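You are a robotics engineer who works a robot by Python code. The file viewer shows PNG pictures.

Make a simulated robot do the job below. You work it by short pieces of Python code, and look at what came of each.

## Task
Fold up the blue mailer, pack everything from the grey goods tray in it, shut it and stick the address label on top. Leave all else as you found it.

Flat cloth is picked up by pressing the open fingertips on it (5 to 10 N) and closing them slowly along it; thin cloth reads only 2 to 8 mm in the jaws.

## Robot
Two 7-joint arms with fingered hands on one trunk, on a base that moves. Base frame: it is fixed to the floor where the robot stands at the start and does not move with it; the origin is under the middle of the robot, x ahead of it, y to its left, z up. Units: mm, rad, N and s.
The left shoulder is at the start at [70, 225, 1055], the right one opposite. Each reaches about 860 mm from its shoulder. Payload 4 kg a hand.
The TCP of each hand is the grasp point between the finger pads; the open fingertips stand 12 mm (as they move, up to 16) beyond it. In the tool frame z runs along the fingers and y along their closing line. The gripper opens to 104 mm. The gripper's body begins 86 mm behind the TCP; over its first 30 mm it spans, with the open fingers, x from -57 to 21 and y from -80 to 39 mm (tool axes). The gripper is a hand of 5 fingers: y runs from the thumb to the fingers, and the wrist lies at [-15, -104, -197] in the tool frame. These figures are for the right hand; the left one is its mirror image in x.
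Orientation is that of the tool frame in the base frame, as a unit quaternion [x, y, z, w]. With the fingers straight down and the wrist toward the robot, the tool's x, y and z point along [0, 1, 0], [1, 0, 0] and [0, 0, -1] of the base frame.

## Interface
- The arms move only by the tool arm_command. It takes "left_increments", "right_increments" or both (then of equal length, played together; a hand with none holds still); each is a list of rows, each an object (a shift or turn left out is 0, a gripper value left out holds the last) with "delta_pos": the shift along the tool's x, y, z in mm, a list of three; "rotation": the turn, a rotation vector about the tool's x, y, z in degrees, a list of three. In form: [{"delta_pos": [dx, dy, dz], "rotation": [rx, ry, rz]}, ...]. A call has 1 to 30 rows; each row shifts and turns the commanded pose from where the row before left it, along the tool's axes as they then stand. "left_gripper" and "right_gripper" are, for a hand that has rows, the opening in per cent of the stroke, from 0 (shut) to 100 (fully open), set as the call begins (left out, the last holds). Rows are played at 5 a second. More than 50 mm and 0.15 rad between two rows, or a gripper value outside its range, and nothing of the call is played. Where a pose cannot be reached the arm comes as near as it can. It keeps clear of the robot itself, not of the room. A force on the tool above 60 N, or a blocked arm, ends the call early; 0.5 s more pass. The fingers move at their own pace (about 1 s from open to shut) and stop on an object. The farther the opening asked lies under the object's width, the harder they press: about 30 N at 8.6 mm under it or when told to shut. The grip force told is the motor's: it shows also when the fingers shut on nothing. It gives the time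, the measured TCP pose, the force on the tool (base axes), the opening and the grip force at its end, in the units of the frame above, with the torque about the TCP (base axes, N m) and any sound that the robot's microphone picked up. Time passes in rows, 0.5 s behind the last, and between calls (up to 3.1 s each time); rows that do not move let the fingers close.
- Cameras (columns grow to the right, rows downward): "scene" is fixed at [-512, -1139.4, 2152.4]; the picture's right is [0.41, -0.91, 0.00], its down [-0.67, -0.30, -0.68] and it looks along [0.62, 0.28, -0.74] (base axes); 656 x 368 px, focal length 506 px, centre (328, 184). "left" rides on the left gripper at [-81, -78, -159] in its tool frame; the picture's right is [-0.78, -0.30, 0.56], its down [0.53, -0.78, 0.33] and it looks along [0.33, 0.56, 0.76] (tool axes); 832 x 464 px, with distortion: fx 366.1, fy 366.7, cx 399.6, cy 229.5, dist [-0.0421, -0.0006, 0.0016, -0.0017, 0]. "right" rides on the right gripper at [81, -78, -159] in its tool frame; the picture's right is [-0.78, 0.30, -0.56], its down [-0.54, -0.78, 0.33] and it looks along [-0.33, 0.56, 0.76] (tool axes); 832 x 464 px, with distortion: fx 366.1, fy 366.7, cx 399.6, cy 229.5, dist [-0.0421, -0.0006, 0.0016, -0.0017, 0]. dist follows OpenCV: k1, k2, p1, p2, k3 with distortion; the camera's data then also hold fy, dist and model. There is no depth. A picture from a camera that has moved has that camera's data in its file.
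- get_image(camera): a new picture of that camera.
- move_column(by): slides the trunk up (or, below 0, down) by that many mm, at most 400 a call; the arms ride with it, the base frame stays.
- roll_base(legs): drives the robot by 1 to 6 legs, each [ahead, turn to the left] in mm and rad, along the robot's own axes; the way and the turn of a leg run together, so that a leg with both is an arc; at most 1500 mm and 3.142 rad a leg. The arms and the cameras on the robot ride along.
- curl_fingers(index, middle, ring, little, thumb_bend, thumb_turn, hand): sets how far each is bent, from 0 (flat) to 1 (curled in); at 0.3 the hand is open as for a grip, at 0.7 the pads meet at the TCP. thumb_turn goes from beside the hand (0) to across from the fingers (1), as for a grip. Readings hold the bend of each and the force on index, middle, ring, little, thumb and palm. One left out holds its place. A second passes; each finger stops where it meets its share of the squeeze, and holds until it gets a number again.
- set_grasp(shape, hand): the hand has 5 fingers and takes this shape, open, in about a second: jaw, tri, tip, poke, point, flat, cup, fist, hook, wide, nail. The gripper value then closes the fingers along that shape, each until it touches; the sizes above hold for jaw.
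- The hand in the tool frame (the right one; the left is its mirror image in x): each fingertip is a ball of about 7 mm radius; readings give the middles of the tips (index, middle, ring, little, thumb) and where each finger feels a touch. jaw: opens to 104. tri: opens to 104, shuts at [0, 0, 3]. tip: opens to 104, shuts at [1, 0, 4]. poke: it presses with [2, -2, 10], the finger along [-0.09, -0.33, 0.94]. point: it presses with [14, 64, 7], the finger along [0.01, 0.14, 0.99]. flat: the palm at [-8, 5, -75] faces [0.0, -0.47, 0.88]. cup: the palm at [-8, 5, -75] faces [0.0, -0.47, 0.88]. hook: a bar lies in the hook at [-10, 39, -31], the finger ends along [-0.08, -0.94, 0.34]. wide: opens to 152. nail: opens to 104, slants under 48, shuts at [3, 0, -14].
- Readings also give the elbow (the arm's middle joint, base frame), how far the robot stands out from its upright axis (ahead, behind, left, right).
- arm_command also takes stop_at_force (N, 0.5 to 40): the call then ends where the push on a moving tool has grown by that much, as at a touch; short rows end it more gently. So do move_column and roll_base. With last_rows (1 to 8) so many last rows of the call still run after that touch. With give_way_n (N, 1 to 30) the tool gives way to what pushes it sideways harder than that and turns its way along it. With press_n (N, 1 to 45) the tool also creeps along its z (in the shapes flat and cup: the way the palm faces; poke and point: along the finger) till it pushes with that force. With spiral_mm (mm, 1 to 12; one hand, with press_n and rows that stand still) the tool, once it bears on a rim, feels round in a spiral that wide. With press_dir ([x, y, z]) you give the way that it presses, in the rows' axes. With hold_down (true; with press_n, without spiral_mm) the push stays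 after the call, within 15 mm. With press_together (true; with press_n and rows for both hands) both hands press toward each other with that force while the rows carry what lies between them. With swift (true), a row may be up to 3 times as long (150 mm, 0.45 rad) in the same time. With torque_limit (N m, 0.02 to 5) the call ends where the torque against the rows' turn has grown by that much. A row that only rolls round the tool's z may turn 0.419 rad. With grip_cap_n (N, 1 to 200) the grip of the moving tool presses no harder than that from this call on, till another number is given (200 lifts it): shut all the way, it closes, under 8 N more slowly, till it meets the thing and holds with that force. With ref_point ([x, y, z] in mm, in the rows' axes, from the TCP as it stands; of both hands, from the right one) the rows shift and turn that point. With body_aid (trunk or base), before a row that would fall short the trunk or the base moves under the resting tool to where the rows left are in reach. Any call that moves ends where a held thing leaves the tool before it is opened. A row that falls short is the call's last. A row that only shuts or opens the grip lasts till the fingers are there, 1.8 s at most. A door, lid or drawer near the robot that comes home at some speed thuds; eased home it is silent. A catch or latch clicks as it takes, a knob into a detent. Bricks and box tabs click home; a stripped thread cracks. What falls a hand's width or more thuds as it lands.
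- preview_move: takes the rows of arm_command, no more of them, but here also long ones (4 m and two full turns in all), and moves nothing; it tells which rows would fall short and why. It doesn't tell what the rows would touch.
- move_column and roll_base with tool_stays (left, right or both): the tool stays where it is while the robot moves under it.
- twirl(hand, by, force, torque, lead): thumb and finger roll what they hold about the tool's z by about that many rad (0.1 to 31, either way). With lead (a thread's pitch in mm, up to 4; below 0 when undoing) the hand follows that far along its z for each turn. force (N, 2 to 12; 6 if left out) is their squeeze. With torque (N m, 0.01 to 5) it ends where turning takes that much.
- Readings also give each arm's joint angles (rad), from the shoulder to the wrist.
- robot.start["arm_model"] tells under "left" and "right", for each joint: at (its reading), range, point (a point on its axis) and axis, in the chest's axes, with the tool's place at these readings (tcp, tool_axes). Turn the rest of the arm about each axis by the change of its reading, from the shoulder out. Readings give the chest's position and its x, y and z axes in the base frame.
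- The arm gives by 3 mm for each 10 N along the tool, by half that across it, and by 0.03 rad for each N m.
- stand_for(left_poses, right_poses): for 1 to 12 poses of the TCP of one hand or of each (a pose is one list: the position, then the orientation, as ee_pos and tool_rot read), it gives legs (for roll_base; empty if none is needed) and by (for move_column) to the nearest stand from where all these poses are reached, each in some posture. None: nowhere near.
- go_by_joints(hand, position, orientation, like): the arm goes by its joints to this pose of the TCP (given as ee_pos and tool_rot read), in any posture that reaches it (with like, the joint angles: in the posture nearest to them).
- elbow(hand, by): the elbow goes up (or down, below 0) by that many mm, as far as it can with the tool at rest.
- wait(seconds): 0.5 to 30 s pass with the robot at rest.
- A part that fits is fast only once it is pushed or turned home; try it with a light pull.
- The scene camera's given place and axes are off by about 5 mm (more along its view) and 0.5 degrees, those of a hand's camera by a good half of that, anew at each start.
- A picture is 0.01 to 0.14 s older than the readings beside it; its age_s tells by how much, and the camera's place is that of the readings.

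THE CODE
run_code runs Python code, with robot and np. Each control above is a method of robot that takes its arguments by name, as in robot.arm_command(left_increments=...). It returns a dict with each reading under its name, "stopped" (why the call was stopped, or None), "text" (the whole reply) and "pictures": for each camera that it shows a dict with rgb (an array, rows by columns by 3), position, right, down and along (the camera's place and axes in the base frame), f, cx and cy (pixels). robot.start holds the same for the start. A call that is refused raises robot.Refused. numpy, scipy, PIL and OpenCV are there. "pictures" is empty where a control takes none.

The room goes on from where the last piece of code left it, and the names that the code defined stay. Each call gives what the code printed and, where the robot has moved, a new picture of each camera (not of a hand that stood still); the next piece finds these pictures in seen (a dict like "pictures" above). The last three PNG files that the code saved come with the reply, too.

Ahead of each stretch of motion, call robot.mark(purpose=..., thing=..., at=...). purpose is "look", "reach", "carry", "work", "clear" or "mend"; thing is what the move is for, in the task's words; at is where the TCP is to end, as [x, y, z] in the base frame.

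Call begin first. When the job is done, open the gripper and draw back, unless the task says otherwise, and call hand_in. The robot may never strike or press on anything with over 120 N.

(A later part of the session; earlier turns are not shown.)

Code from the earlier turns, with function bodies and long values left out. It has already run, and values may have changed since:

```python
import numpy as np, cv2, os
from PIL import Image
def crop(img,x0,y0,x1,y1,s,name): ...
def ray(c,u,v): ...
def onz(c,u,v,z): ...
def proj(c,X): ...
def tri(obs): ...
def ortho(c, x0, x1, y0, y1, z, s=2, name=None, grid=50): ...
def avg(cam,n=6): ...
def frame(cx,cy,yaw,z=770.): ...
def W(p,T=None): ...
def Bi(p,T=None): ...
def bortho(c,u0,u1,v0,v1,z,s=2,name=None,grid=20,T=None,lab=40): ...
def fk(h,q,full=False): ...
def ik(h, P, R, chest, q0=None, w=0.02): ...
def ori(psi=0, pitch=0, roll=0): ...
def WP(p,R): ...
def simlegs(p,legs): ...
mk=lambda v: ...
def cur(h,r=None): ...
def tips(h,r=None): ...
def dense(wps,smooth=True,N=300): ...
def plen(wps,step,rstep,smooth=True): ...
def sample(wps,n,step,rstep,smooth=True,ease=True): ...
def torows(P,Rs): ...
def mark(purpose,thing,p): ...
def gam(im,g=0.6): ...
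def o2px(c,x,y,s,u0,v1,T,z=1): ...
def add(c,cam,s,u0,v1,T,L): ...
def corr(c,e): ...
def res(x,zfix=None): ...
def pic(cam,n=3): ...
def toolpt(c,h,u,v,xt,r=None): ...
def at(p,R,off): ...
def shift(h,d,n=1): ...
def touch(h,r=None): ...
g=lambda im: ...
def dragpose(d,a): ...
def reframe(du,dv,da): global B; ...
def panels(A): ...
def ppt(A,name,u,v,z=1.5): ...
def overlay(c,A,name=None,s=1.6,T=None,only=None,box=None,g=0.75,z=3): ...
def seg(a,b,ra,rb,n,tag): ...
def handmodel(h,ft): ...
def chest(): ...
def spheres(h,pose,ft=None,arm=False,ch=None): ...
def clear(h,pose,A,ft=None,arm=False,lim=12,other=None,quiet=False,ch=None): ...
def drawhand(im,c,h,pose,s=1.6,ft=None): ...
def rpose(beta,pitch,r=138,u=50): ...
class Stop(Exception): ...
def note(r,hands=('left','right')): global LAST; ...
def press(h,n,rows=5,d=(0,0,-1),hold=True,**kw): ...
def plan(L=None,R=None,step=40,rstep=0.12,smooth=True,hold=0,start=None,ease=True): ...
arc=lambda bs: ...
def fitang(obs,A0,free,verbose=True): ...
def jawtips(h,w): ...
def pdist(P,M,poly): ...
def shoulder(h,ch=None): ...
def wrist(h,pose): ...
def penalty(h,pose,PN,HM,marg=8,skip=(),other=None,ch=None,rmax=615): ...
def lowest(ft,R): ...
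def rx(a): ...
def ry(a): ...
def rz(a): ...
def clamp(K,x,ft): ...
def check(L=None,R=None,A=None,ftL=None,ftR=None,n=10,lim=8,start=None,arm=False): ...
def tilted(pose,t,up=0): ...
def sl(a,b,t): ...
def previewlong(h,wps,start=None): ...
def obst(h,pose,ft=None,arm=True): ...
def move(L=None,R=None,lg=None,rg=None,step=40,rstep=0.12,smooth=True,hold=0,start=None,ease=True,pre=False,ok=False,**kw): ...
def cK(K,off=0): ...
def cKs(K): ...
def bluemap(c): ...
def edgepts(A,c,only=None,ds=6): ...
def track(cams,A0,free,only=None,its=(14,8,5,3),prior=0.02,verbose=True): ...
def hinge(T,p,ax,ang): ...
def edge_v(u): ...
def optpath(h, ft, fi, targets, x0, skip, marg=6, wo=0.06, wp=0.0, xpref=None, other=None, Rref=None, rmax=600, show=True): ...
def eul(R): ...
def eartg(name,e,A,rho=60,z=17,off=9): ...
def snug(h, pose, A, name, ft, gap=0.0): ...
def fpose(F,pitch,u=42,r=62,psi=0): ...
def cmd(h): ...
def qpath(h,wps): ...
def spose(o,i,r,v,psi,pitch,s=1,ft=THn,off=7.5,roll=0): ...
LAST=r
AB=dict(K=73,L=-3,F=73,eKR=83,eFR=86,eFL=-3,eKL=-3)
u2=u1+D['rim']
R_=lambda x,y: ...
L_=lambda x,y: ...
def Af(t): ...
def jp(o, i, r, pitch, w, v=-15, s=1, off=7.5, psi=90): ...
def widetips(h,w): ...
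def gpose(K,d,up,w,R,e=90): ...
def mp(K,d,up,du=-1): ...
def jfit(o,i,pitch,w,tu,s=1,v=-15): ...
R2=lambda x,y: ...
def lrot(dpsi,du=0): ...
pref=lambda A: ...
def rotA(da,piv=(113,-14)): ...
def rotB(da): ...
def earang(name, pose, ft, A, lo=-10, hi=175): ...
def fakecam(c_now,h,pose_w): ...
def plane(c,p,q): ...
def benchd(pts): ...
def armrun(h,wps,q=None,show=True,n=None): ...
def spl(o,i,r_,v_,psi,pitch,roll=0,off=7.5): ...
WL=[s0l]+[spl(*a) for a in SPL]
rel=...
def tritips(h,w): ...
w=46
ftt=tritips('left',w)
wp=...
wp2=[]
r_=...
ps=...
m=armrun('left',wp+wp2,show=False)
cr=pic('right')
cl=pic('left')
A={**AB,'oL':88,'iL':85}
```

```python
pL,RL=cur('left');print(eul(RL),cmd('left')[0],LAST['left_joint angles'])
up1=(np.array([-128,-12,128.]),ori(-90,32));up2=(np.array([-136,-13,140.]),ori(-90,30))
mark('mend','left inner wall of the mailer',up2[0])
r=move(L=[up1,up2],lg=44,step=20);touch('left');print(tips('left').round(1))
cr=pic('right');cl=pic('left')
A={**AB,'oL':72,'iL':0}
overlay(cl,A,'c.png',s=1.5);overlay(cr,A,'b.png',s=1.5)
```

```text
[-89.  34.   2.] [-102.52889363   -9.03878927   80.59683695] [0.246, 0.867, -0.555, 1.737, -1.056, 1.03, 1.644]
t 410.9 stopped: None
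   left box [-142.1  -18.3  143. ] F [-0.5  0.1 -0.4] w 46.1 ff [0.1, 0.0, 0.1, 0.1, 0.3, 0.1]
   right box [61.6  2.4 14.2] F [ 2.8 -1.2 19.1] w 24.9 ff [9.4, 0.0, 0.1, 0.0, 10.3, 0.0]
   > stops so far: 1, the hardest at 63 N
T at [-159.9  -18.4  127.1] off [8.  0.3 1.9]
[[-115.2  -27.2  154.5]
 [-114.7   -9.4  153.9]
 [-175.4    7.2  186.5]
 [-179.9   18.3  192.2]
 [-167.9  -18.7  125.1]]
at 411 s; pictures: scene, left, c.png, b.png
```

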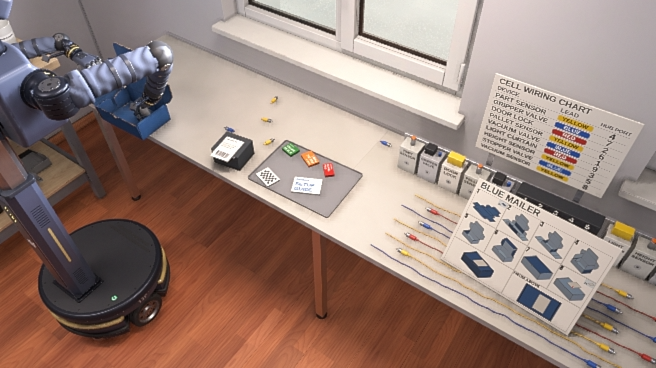

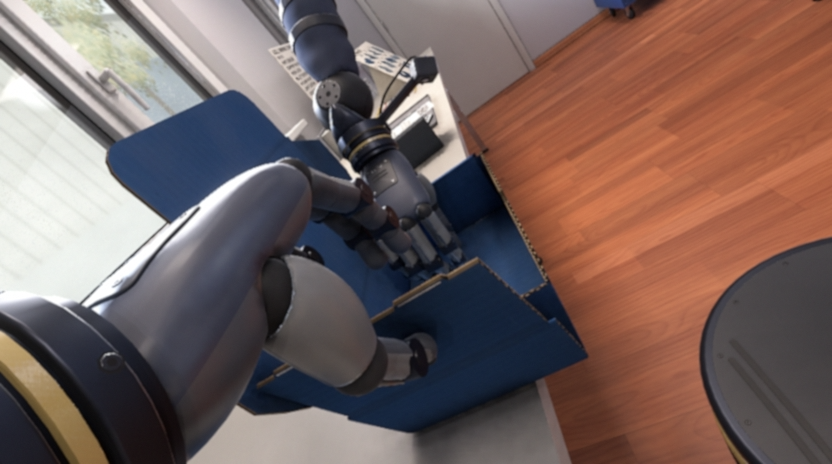

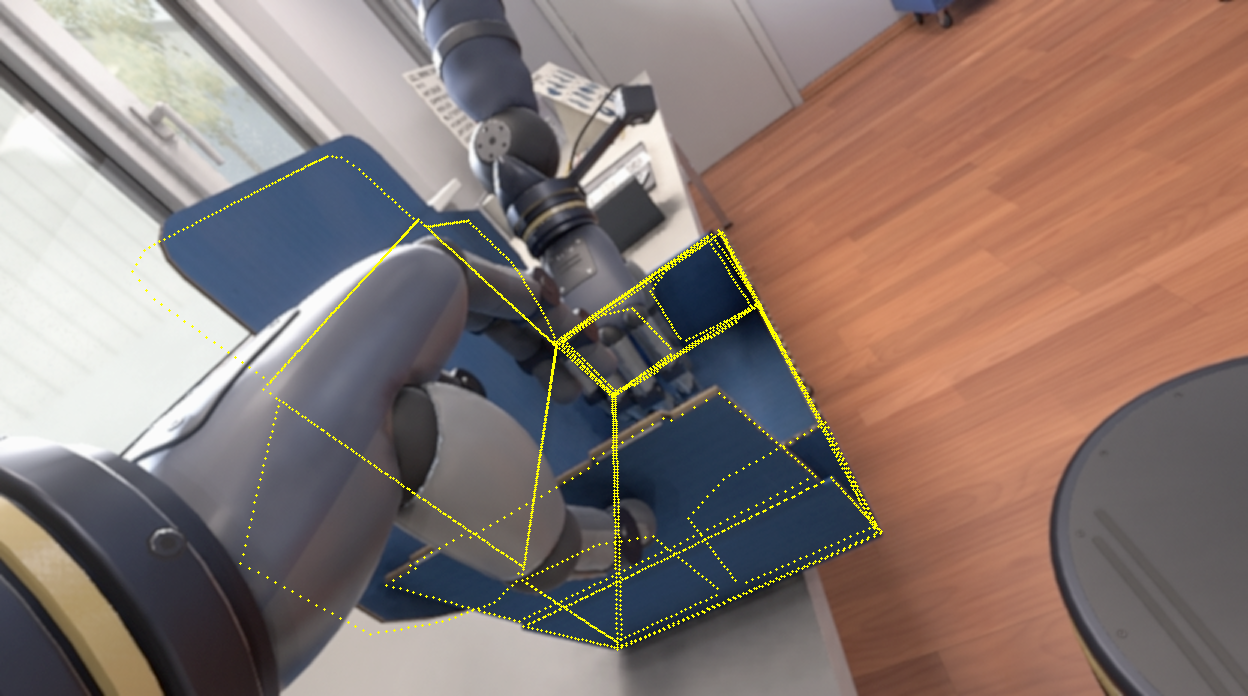

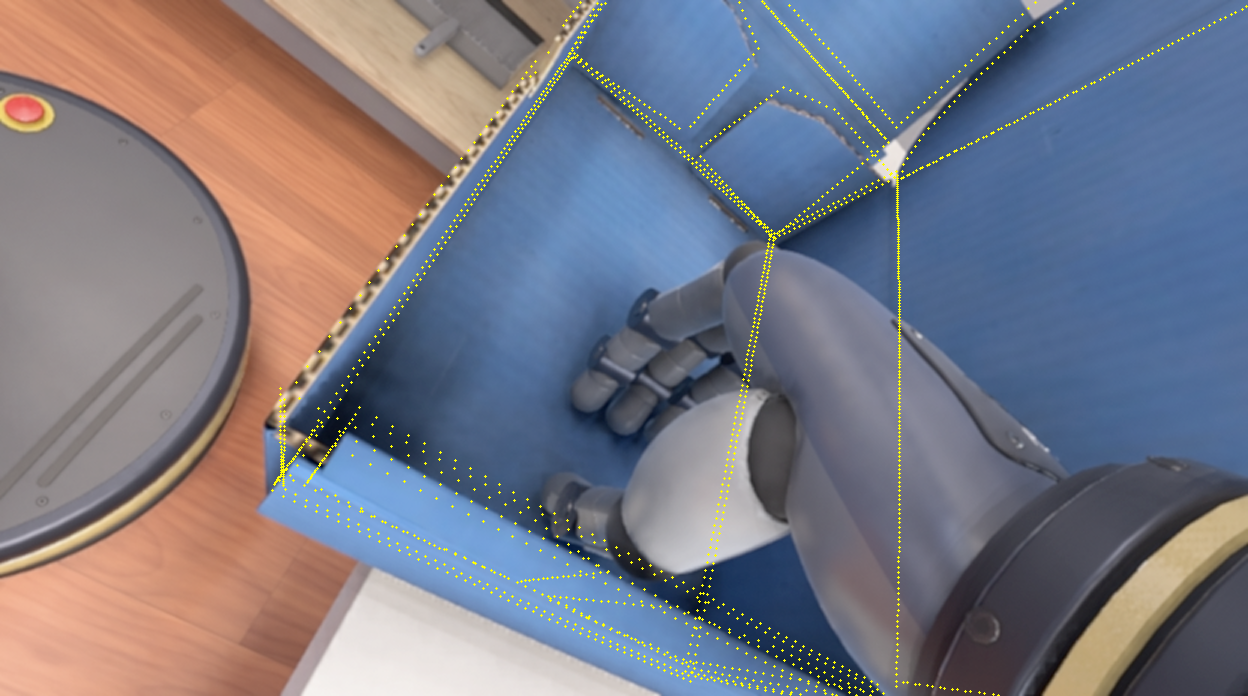

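```python
def tp(o,i,r_,pitch,off=8): return at(ppt({'oL':o,'iL':i},'iL',-(u2+r_),-17,-off),ori(-90,pitch),ftt[4])
TP=[(82,10,50,28),(88,32,52,24),(89,60,52,18),(89,85,52,14),(89,100,52,12)]
wp=[tp(*a) for a in TP]
for ps,a in zip(wp,TP): clear('left',ps,{**AB,'oL':a[0],'iL':a[1]},ftt,lim=8,other=spheres('right',cur('right'),None))
if move(L=wp,pre=True):
    mark('mend','left inner wall of the mailer',wp[3][0])
    r=move(L=wp[:3],step=16);touch('left')
    r=move(L=wp[3:],step=8,stop_at_force=10,ok=True);touch('left');print(tips('left').round(1))
cr=pic('right');cl=pic('left')
A={**AB,'oL':89,'iL':100}
overlay(cl,A,'c.png',s=1.5);overlay(cr,A,'b.png',s=1.5)
```

```text
left [-112.  -17.  152.] Ttip/iL:0
left [-75. -17. 150.] Ttip/iL:1
left [-49. -17. 132.] Ttip/iL:0
left [-36. -17. 109.] Ttip/iL:0 T/iL:7
left [-33. -17.  93.] M/other:0 Ttip/iL:0 T/iL:5 Mtip/other:7 I/other:7
4 rows: ['every row is in reach']
t 412.8 stopped: None
   left box [-48.3 -16.7 131.5] F [-2.9  0.6  0.7] w 45.4 ff [0.1, 0.0, 0.0, 0.0, 2.4, 0.0]
   right box [60.4  1.1 15.2] F [ 2.4 -1.5 20.6] w 24.9 ff [8.6, 0.1, 0.0, 0.0, 12.3, 0.0]
   > stops so far: 1, the hardest at 63 N
T at [-77.7 -19.  109.3] off [ 0.2 -2.1 -9.2]
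t 414.9 stopped: None
   left box [-32.5 -16.5  94.2] F [-0.2  0.2  2.9] w 44.3 ff [0.1, 0.1, 0.0, 0.0, 2.3, 0.1]
   right box [60.7  0.9 15. ] F [ 2.6 -0.9 20.5] w 26.8 ff [8.6, 0.1, 0.0, 0.1, 12.2, 0.1]
   > stops so far: 1, the hardest at 63 N
T at [-63.1 -20.   75.6] off [-0.8 -3.9 -9. ]
[[ -3.4 -25.7  97. ]
 [ -3.   -7.9  96.7]
 [-51.3   7.8 146.2]
 [-53.9  18.8 153.2]
 [-62.2 -16.1  84.6]]
at 415 s; pictures: scene, left, c.png, b.png
```

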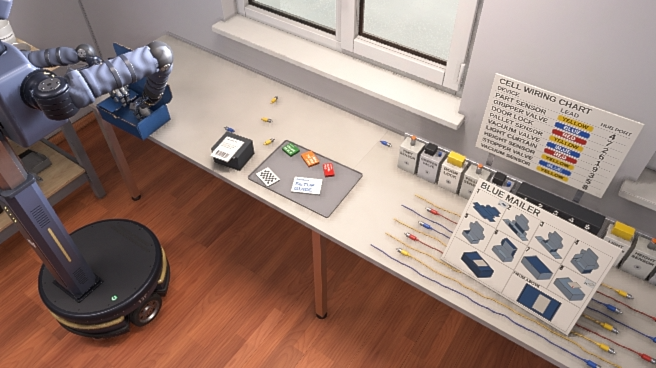

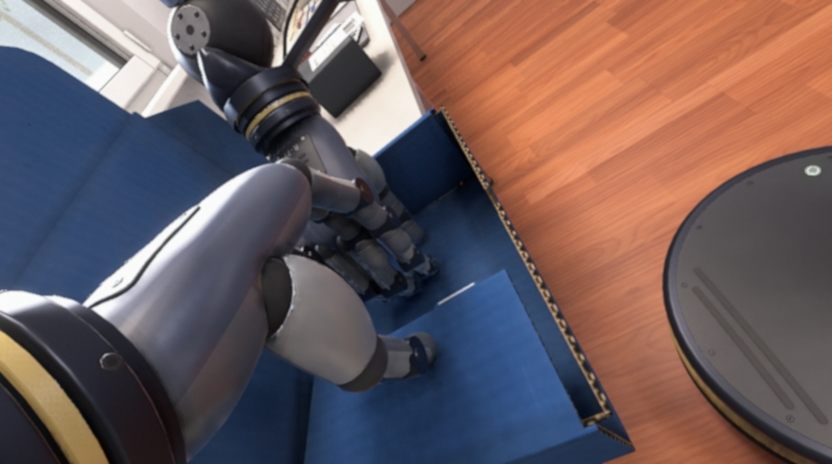

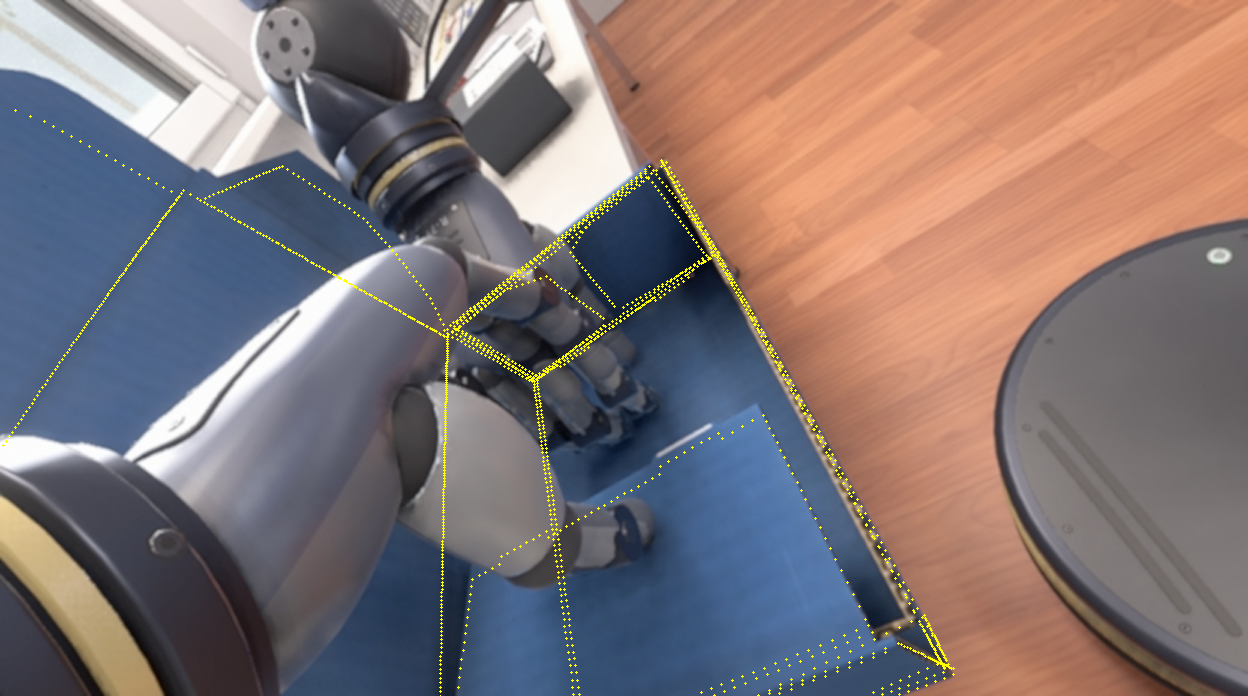

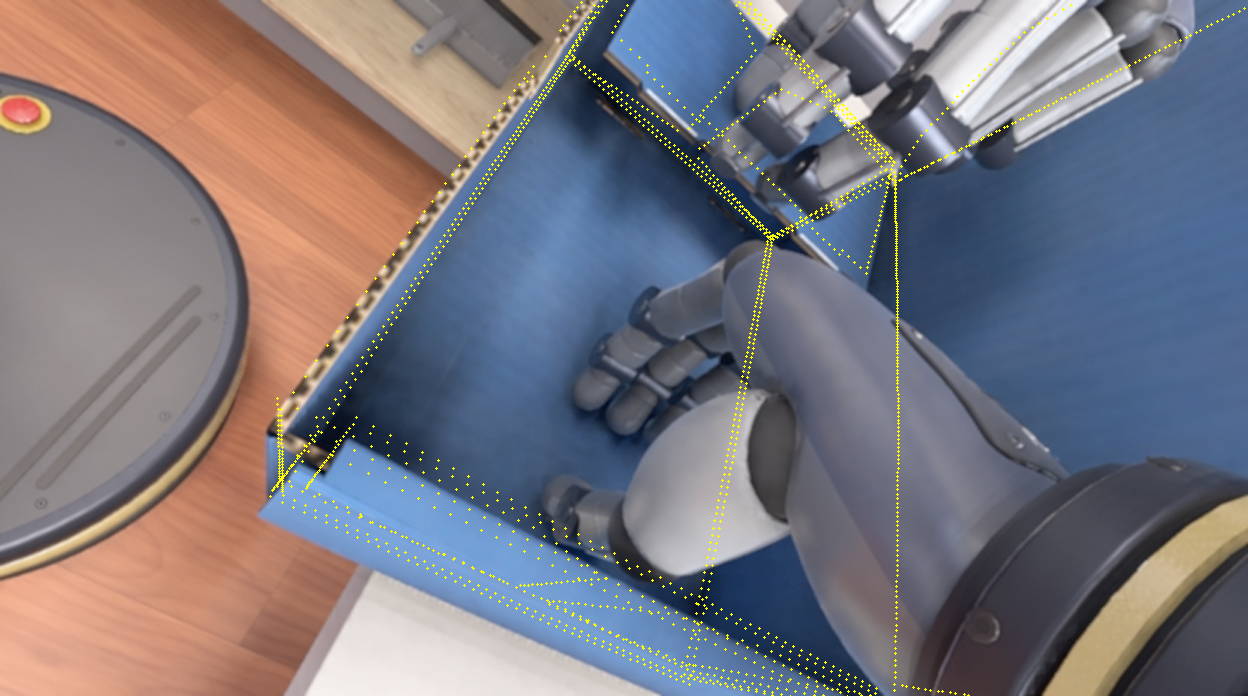

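```python
rel=[tp(86,78,53,16),tp(72,60,58,21),tp(57,50,68,26,off=10),(np.array([-180,-15,160.]),ori(-90,28)),(np.array([-226,-15,150.]),ori(-90,29))]
def Af(t): return {**AB,'oL':np.interp(t,[0,.2,.4,.6],[89,82,66,52]),'iL':np.interp(t,[0,.2,.4,.6],[98,74,57,48])}
check(L=rel,A=Af,ftL=ftt,n=10,lim=10)
m=armrun('left',rel,show=False);print('bench',m)
if move(L=rel,pre=True) and m>15:
    mark('reach','left inner wall of the mailer',rel[-1][0])
    r=move(L=rel,lg=44,step=30);touch('left');print(tips('left').round(1))
cr=pic('right');cl=pic('left')
A={**AB,'oL':50,'iL':45}
overlay(cl,A,'c.png',s=1.5);overlay(cr,A,'b.png',s=1.5)
```

```text
1 left [-38. -17. 111.] Ttip/iL:-0 T/iL:6
2 left [-51. -17. 127.] Ttip/iL:0 T/iL:8
3 left [-70. -17. 139.] Ttip/iL:-2 T/iL:7
4 left [-92. -17. 149.] Ttip/iL:-4 T/iL:6
5 left [-117.  -17.  156.] Ttip/iL:1 T/iL:10
6 left [-142.  -17.  159.] Ttip/iL:4
bench 56
6 rows: ['every row is in reach']
t 416.9 stopped: None
   left box [-226.4  -16.5  150.1] F [ 0.2 -0.4  0.2] w 46.6 ff [0.0, 0.0, 0.0, 0.1, 0.0, 0.0]
   right box [60.4  1.4 15.2] F [ 3.1 -1.7 19. ] w 27.5 ff [11.5, 0.1, 0.1, 0.0, 8.2, 0.1]
   > stops so far: 1, the hardest at 63 N
no touch
[[-199.3  -25.3  161.4]
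 [-199.    -7.5  161. ]
 [-259.7    8.2  194. ]
 [-264.2   19.2  199.8]
 [-252.1  -16.6  132.3]]
at 417 s; pictures: scene, left, c.png, b.png
```

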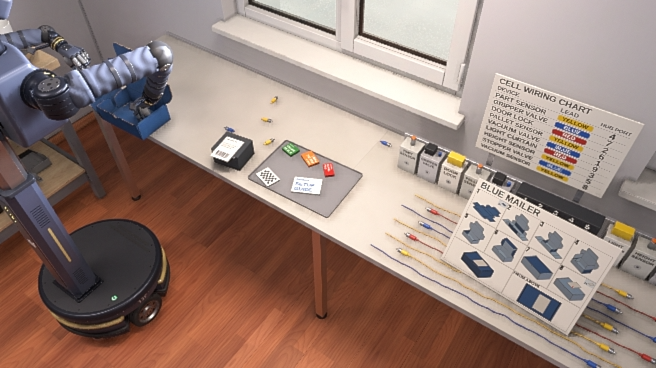

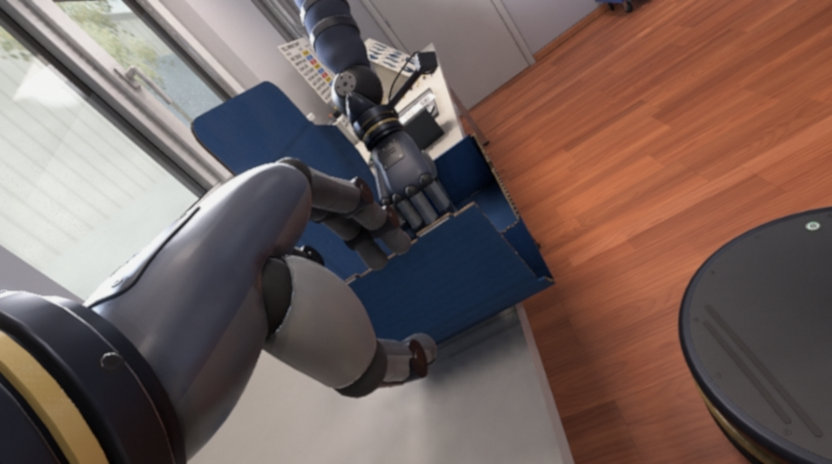

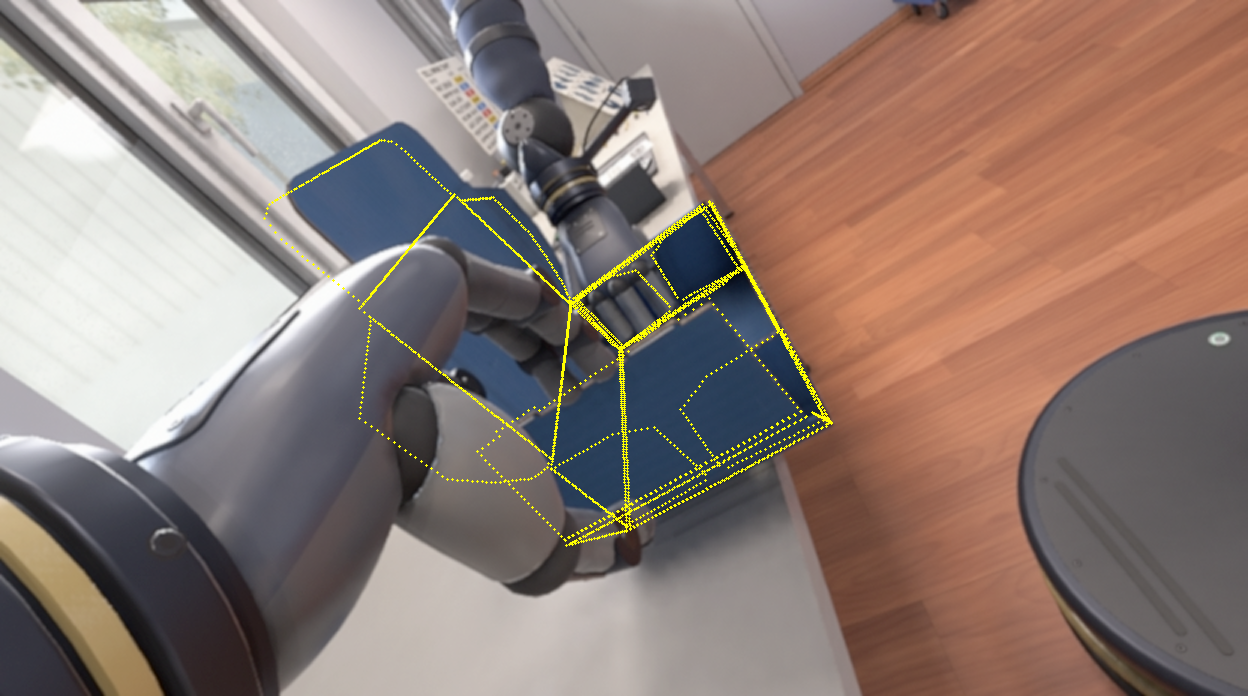

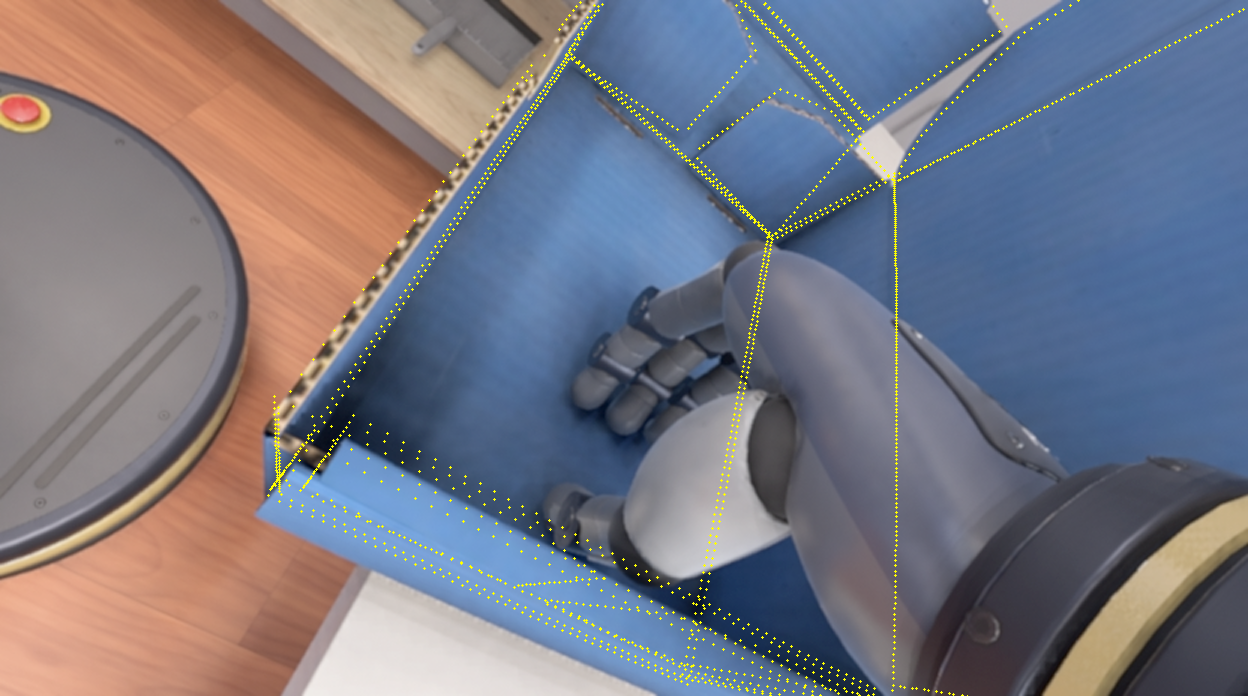

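```python
import inspect
cl=pic('left');cr=pic('right');cs=pic('scene')
A0={**AB,'oL':50,'iL':45}
overlay(cl,A0,'l.png',s=1.4);overlay(cr,A0,'r.png',s=1.4);Image.fromarray(cs['rgb']).resize((1312,736),Image.LANCZOS).save('s.png')
print(cur('left'),cur('right'))
print(tips('left'))
print(wp2)
```

```text
(array([-226.38867549,  -16.52480077,  150.1       ]), array([[-0.00570214,  0.87426784,  0.48541038],
       [ 0.99997299,  0.00723607, -0.00128609],
       [-0.00463685,  0.48538993, -0.87428549]])) (array([60.38927784,  1.40437894, 15.2       ]), array([[-0.00270342, -0.99997929,  0.00584068],
       [-0.99999336,  0.00271764,  0.00242905],
       [-0.00244487, -0.00583408, -0.99997999]]))
[[-199.29430796  -25.31823219  161.38143662]
 [-198.97824724   -7.51790875  160.95883599]
 [-259.67736047    8.18975834  194.0324939 ]
 [-264.24527435   19.19089001  199.82984371]
 [-252.07477347  -16.55383478  132.29316065]]
[(array([-103.95249801,  -15.        ,   74.53149937]), array([[-2.22044605e-16,  8.98794046e-01,  4.38371147e-01],
       [ 1.00000000e+00,  1.99572369e-16,  9.73379481e-17],
       [ 0.00000000e+00,  4.38371147e-01, -8.98794046e-01]])), (array([-101.02779949,  -15.        ,   65.36888874]), array([[-2.22044605e-16,  9.61261696e-01,  2.75637356e-01],
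       [ 1.00000000e+00,  2.13442974e-16,  6.12037878e-17],
       [ 0.00000000e+00,  2.75637356e-01, -9.61261696e-01]])), (array([-99.48340663, -15.        ,  50.90080479]), array([[-2.22044605e-16,  9.94521895e-01,  1.04528463e-01],
       [ 1.00000000e+00,  2.20828221e-16,  2.32099813e-17],
       [ 0.00000000e+00,  1.04528463e-01, -9.94521895e-01]])), (array([-100.12358285,  -15.        ,   41.73307443]), array([[-2.22044605e-16,  9.99390827e-01,  3.48994967e-02],
       [ 1.00000000e+00,  2.21909341e-16,  7.74924496e-18],
       [ 0.00000000e+00,  3.48994967e-02, -9.99390827e-01]]))]
at 417 s; pictures: l.png, r.png, s.png
```

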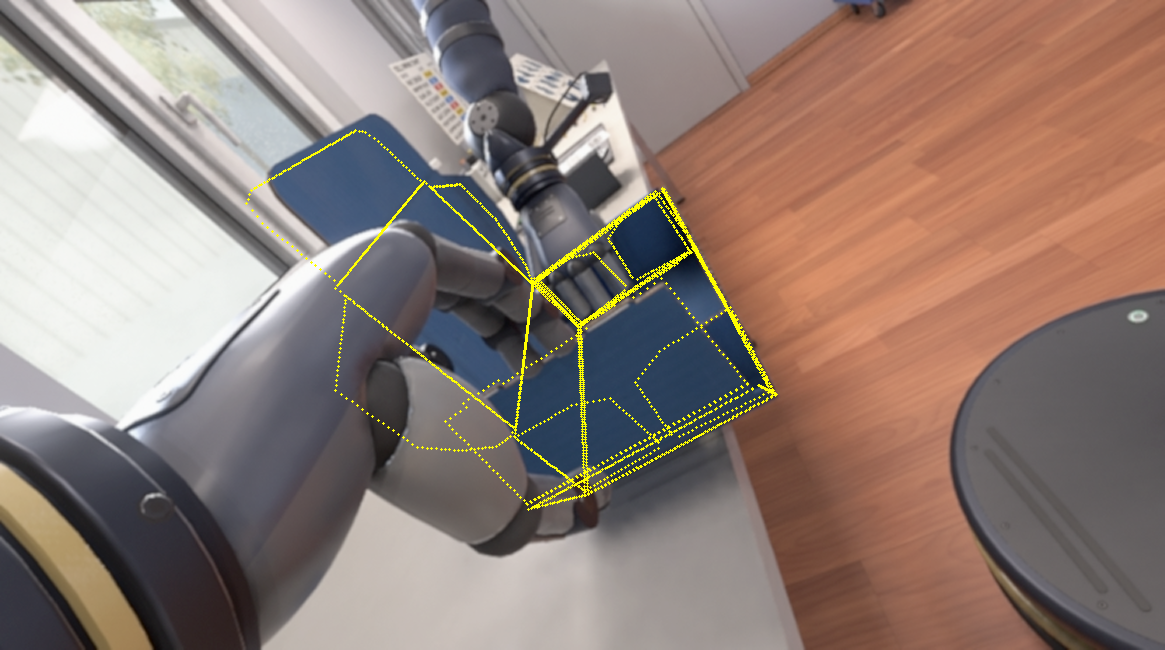

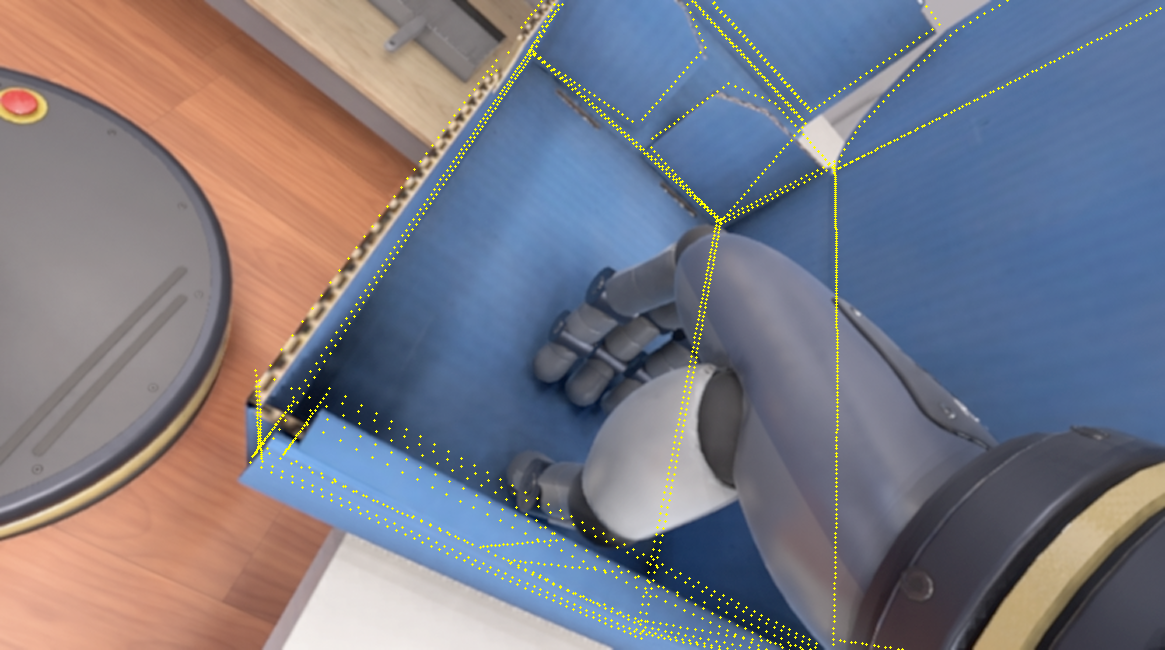

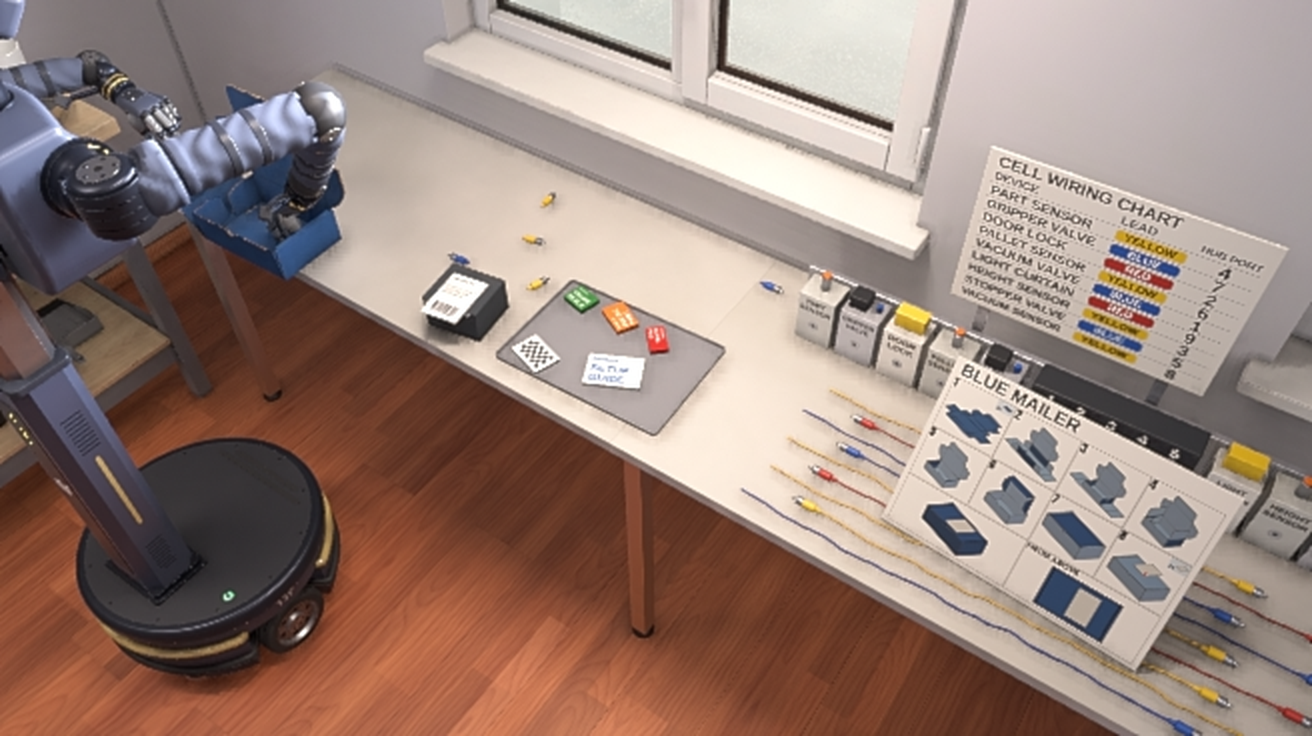

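```python
Image.fromarray(gam(cl['rgb'],0.7)[100:420,250:620]).resize((1110,960),Image.LANCZOS).save('l.png')
ftt=tritips('left',46)
seq=[(50,45,52,29,16),(70,50,48,31,7.5),(84,62,42,34,7.5)]
wp1=[jp(o,i,r,p,46,s=-1,off=off) for o,i,r,p,off in seq]
ps,r_=jfit(88,85,34,46,131.5,s=-1);wp1.append(ps);print(r_)
for (p,R) in wp1+wp2:
    print(p.round(1),(p+R@ftt[1]).round(1),(p+R@ftt[4]).round(1))
As=[(50,45),(70,50),(84,62),(88,85),(89,102),(89,118),(89,135),(89,143)]
for (o,i),ps in zip(As,wp1+wp2):
    clear('left',ps,{**AB,'oL':o,'iL':i},ftt,lim=10,other=spheres('right',cur('right')))
print(armrun('left',wp1+wp2,show=False))
move(L=wp1+wp2,pre=True)
```

```text
38.40005014652033
[-211.8  -15.   109.5] [-184.7   -6.   119.4] [-237.5  -15.    91.8]
[-156.4  -15.   114.8] [-129.7   -6.   125.6] [-181.4  -15.    96.3]
[-121.6  -15.   101.7] [-95.4  -6.  113.9] [-145.6  -15.    81.9]
[-107.5  -15.    83.6] [-81.3  -6.   95.9] [-131.5  -15.    63.8]
[-104.   -15.    74.5] [-76.4  -6.   83. ] [-130.5  -15.    58.2]
[-101.   -15.    65.4] [-72.4  -6.   68.9] [-130.   -15.    53.9]
[-99.5 -15.   50.9] [-70.7  -6.   49.4] [-130.   -15.    44.7]
[-100.1  -15.    41.7] [-71.5  -6.   38.2] [-131.   -15.    37.7]
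left [-212.  -15.  109.] M/iL:6 I/iL:9 Itip/iL:10
left [-156.  -15.  115.] Mtip/iL:1 Itip/iL:2 M/iL:4 I/iL:5
left [-122.  -15.  102.] Mtip/iL:0 Itip/iL:2 M/iL:7 I/iL:9 Ttip/oL:10 Ttip/rL:10
left [-107.  -15.   84.] Mtip/iL:-0 Ttip/eFL:1 Ttip/oL:1 Itip/iL:2 Ttip/rL:8 M/iL:9 T/eFL:10 T/oL:10
left [-104.  -15.   75.] Mtip/iL:-1 Ttip/eFL:0 Itip/iL:1 Ttip/oL:2 T/eFL:8 M/iL:9 T/oL:10
left [-101.  -15.   65.] Mtip/iL:-1 Ttip/eFL:-0 Ttip/oL:1 Itip/iL:1 T/eFL:7 T/oL:8 M/iL:9
left [-99. -15.  51.] Mtip/iL:-1 Ttip/eFL:-0 Ttip/oL:1 Itip/iL:1 T/eFL:6 T/oL:7 M/iL:9 I/iL:10
left [-100.  -15.   42.] Mtip/iL:-1 Ttip/eFL:1 Itip/iL:1 Ttip/oL:2 T/eFL:6 T/oL:8 Rtip/rL:8 Rtip/iL:8 M/iL:8
46
9 rows: ['every row is in reach']
at 417 s; pictures: scene, l.png
```

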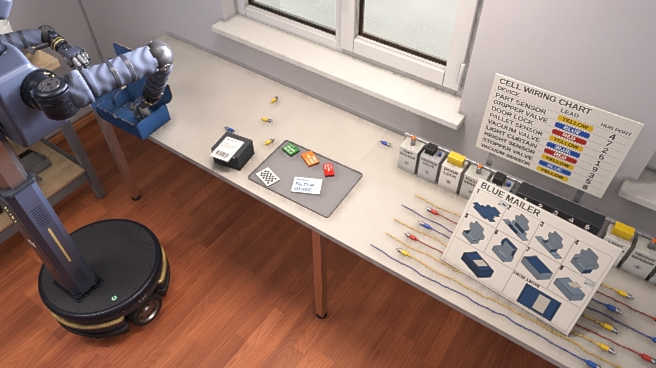

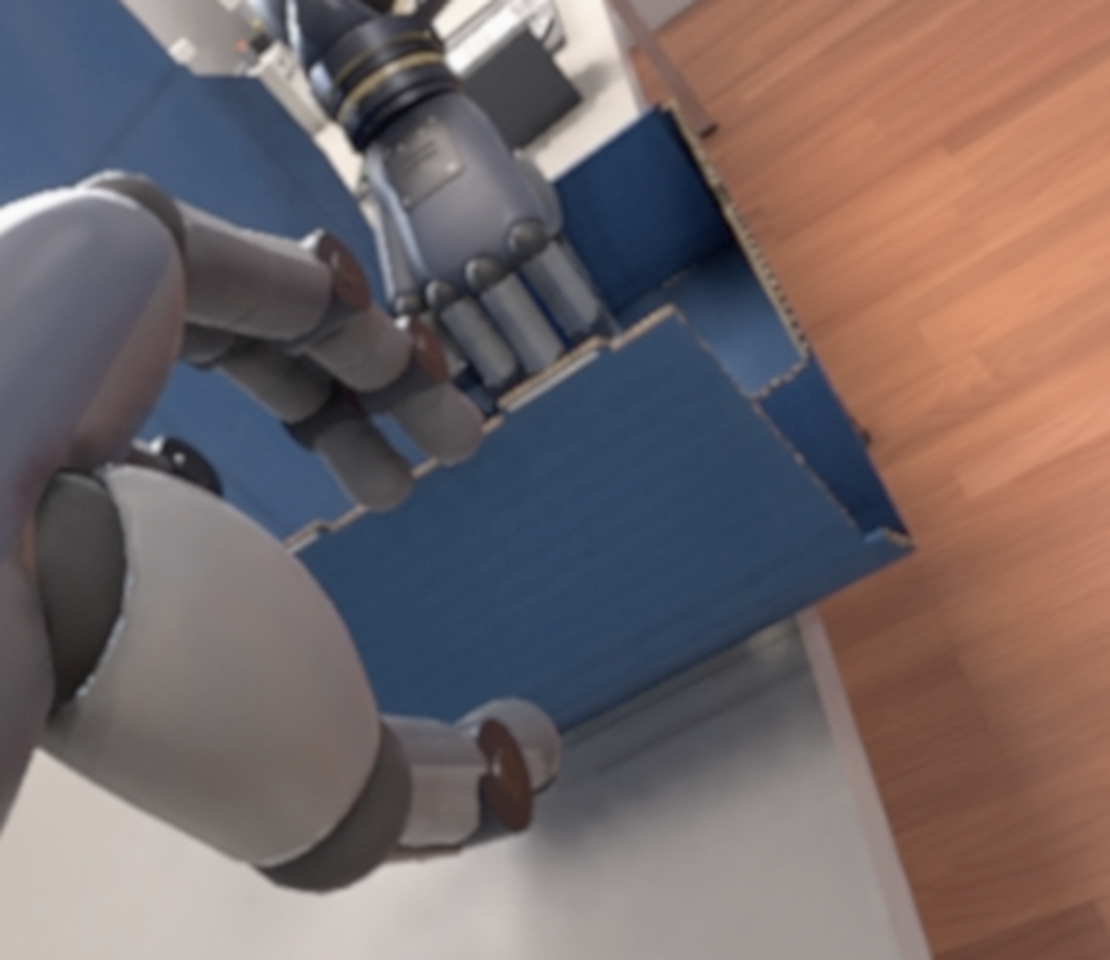

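```python
seq=[(50,45,52,29,17),(66,53,42,31,7.5),(78,72,32,34,7.5),(84,85,30,34,7.5)]
wp1=[jp(o,i,r,p,46,s=-1,off=off) for o,i,r,p,off in seq]
for (p,R) in wp1: print(p.round(1),(p+R@ftt[1]).round(1),(p+R@ftt[4]).round(1))
bd=armrun('left',wp1,show=False);print(bd)
if bd>20 and move(L=wp1,step=14,pre=True):
    mark('work','left side wall of the blue mailer',wp1[-1][0])
    r=move(L=wp1,step=14);touch('left')
    cl=pic('left');cr=pic('right')
    A0={**AB,'oL':84,'iL':85}
    overlay(cl,A0,'l.png',s=1.4,only=['oL','iL','rL','F','eFL']);overlay(cr,A0,'r.png',s=1.4,only=['oL','iL','rL','F','eFL','eKL'])
```

```text
[-212.8  -15.   109.6] [-185.7   -6.   119.5] [-238.5  -15.    91.9]
[-165.4  -15.   107.8] [-138.7   -6.   118.7] [-190.5  -15.    89.3]
[-136.2  -15.    93.3] [-110.1   -6.   105.5] [-160.3  -15.    73.5]
[-122.5  -15.    84.5] [-96.4  -6.   96.7] [-146.5  -15.    64.7]
46
11 rows: ['every row is in reach']
t 419.6 stopped: None
   left box [-123.2  -15.5   84.7] F [-0.1 -0.   1.9] w 47.4 ff [0.1, 2.0, 0.1, 0.0, 0.1, 0.0]
   right box [60.4  1.6 15.5] F [ 1.9 -1.2 19.8] w 25.3 ff [12.2, 0.1, 0.0, 0.0, 8.2, 0.1]
   > stops so far: 1, the hardest at 63 N
M at [-91.   -4.8  91. ] off [ 3.6  0.8 -7.4]
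at 420 s; pictures: scene, left, l.png, r.png
```

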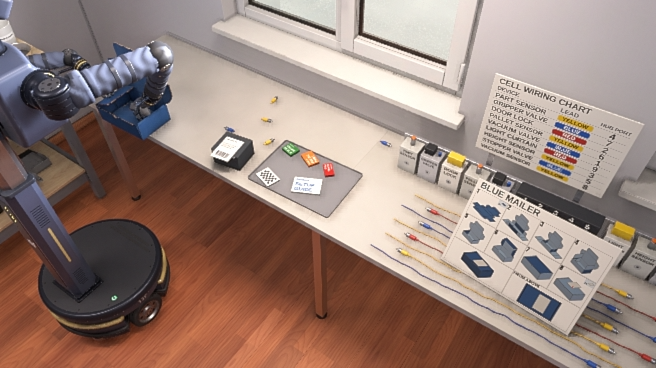

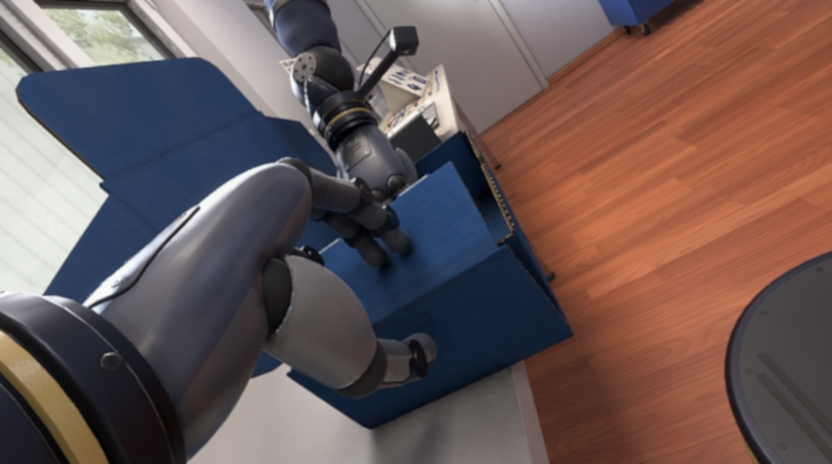

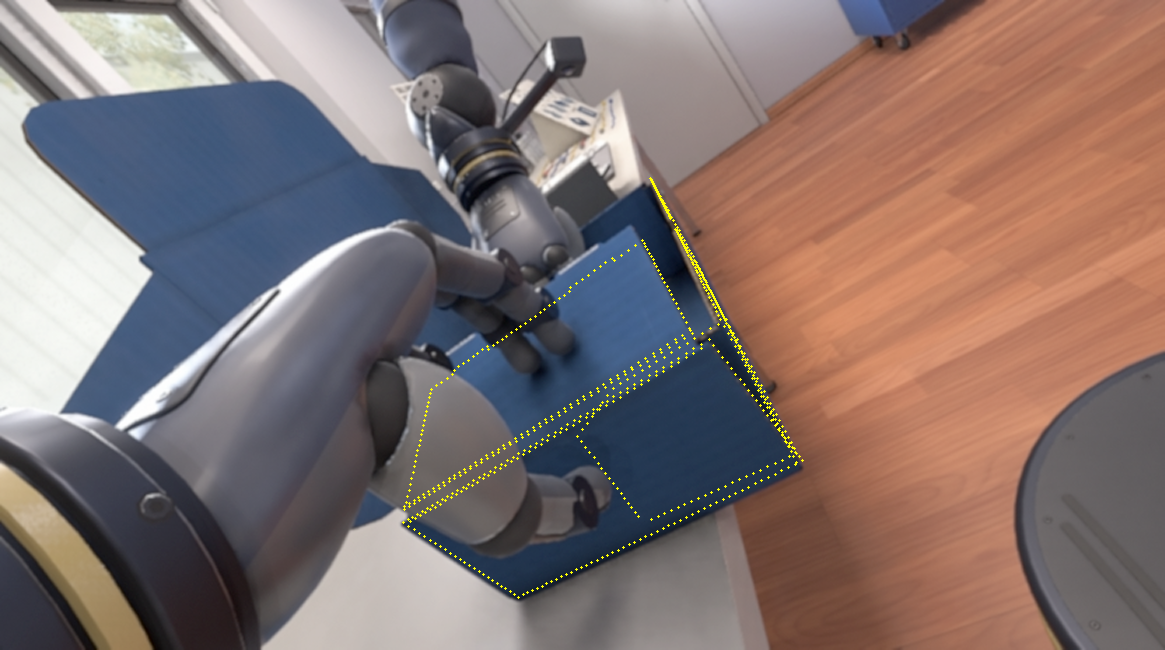

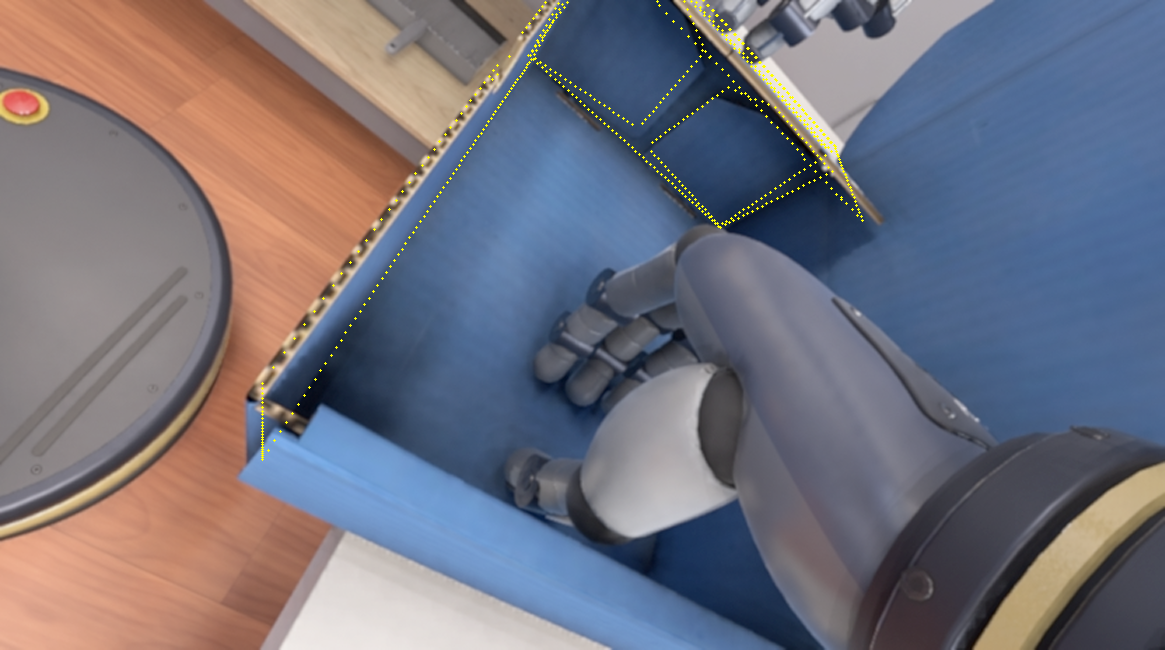

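```python
ps,r_=jfit(88,85,34,46,131.5,s=-1)
wp=[ps]+wp2
bd=armrun('left',wp,show=False);print(bd)
if bd>20 and move(L=wp,step=8,pre=True):
    mark('work','left inner wall of the blue mailer',wp[-1][0])
    r=move(L=wp,step=8,stop_at_force=12,ok=True);touch('left');print(tips('left').round(1))
    cl=pic('left');cr=pic('right')
    A0={**AB,'oL':89,'iL':143}
    overlay(cl,A0,'l.png',s=1.4,only=['oL','iL','rL','F','eFL']);overlay(cr,A0,'r.png',s=1.4,only=['oL','iL','rL','F','eFL','eKL'])
```

```text
45
8 rows: ['every row is in reach']
t 422.3 stopped: None
   left box [-100.2  -13.9   42.6] F [ 1.8 -0.2  3.6] w 46.8 ff [0.4, 1.7, 1.8, 0.0, 0.0, 0.0]
   right box [59.9  3.1 15.3] F [-0.4 -0.5 21.7] w 24.7 ff [8.1, 0.1, 0.0, 0.1, 13.4, 0.0]
   > stops so far: 1, the hardest at 63 N
I at [-74.8 -22.2  35.5] off [-3.8  0.5 -5. ]
M at [-72.9  -6.6  34. ] off [-2.7 -1.7 -6. ]
R at [-110.    12.    77.7] off [ -0.4   1.8 -20.1]
[[ -71.   -22.7   40.5]
 [ -70.2   -4.9   40. ]
 [-109.6   10.2   97.8]
 [-111.6   21.5  104.3]
 [-131.2  -13.7   38.2]]
at 422 s; pictures: scene, left, l.png, r.png
```

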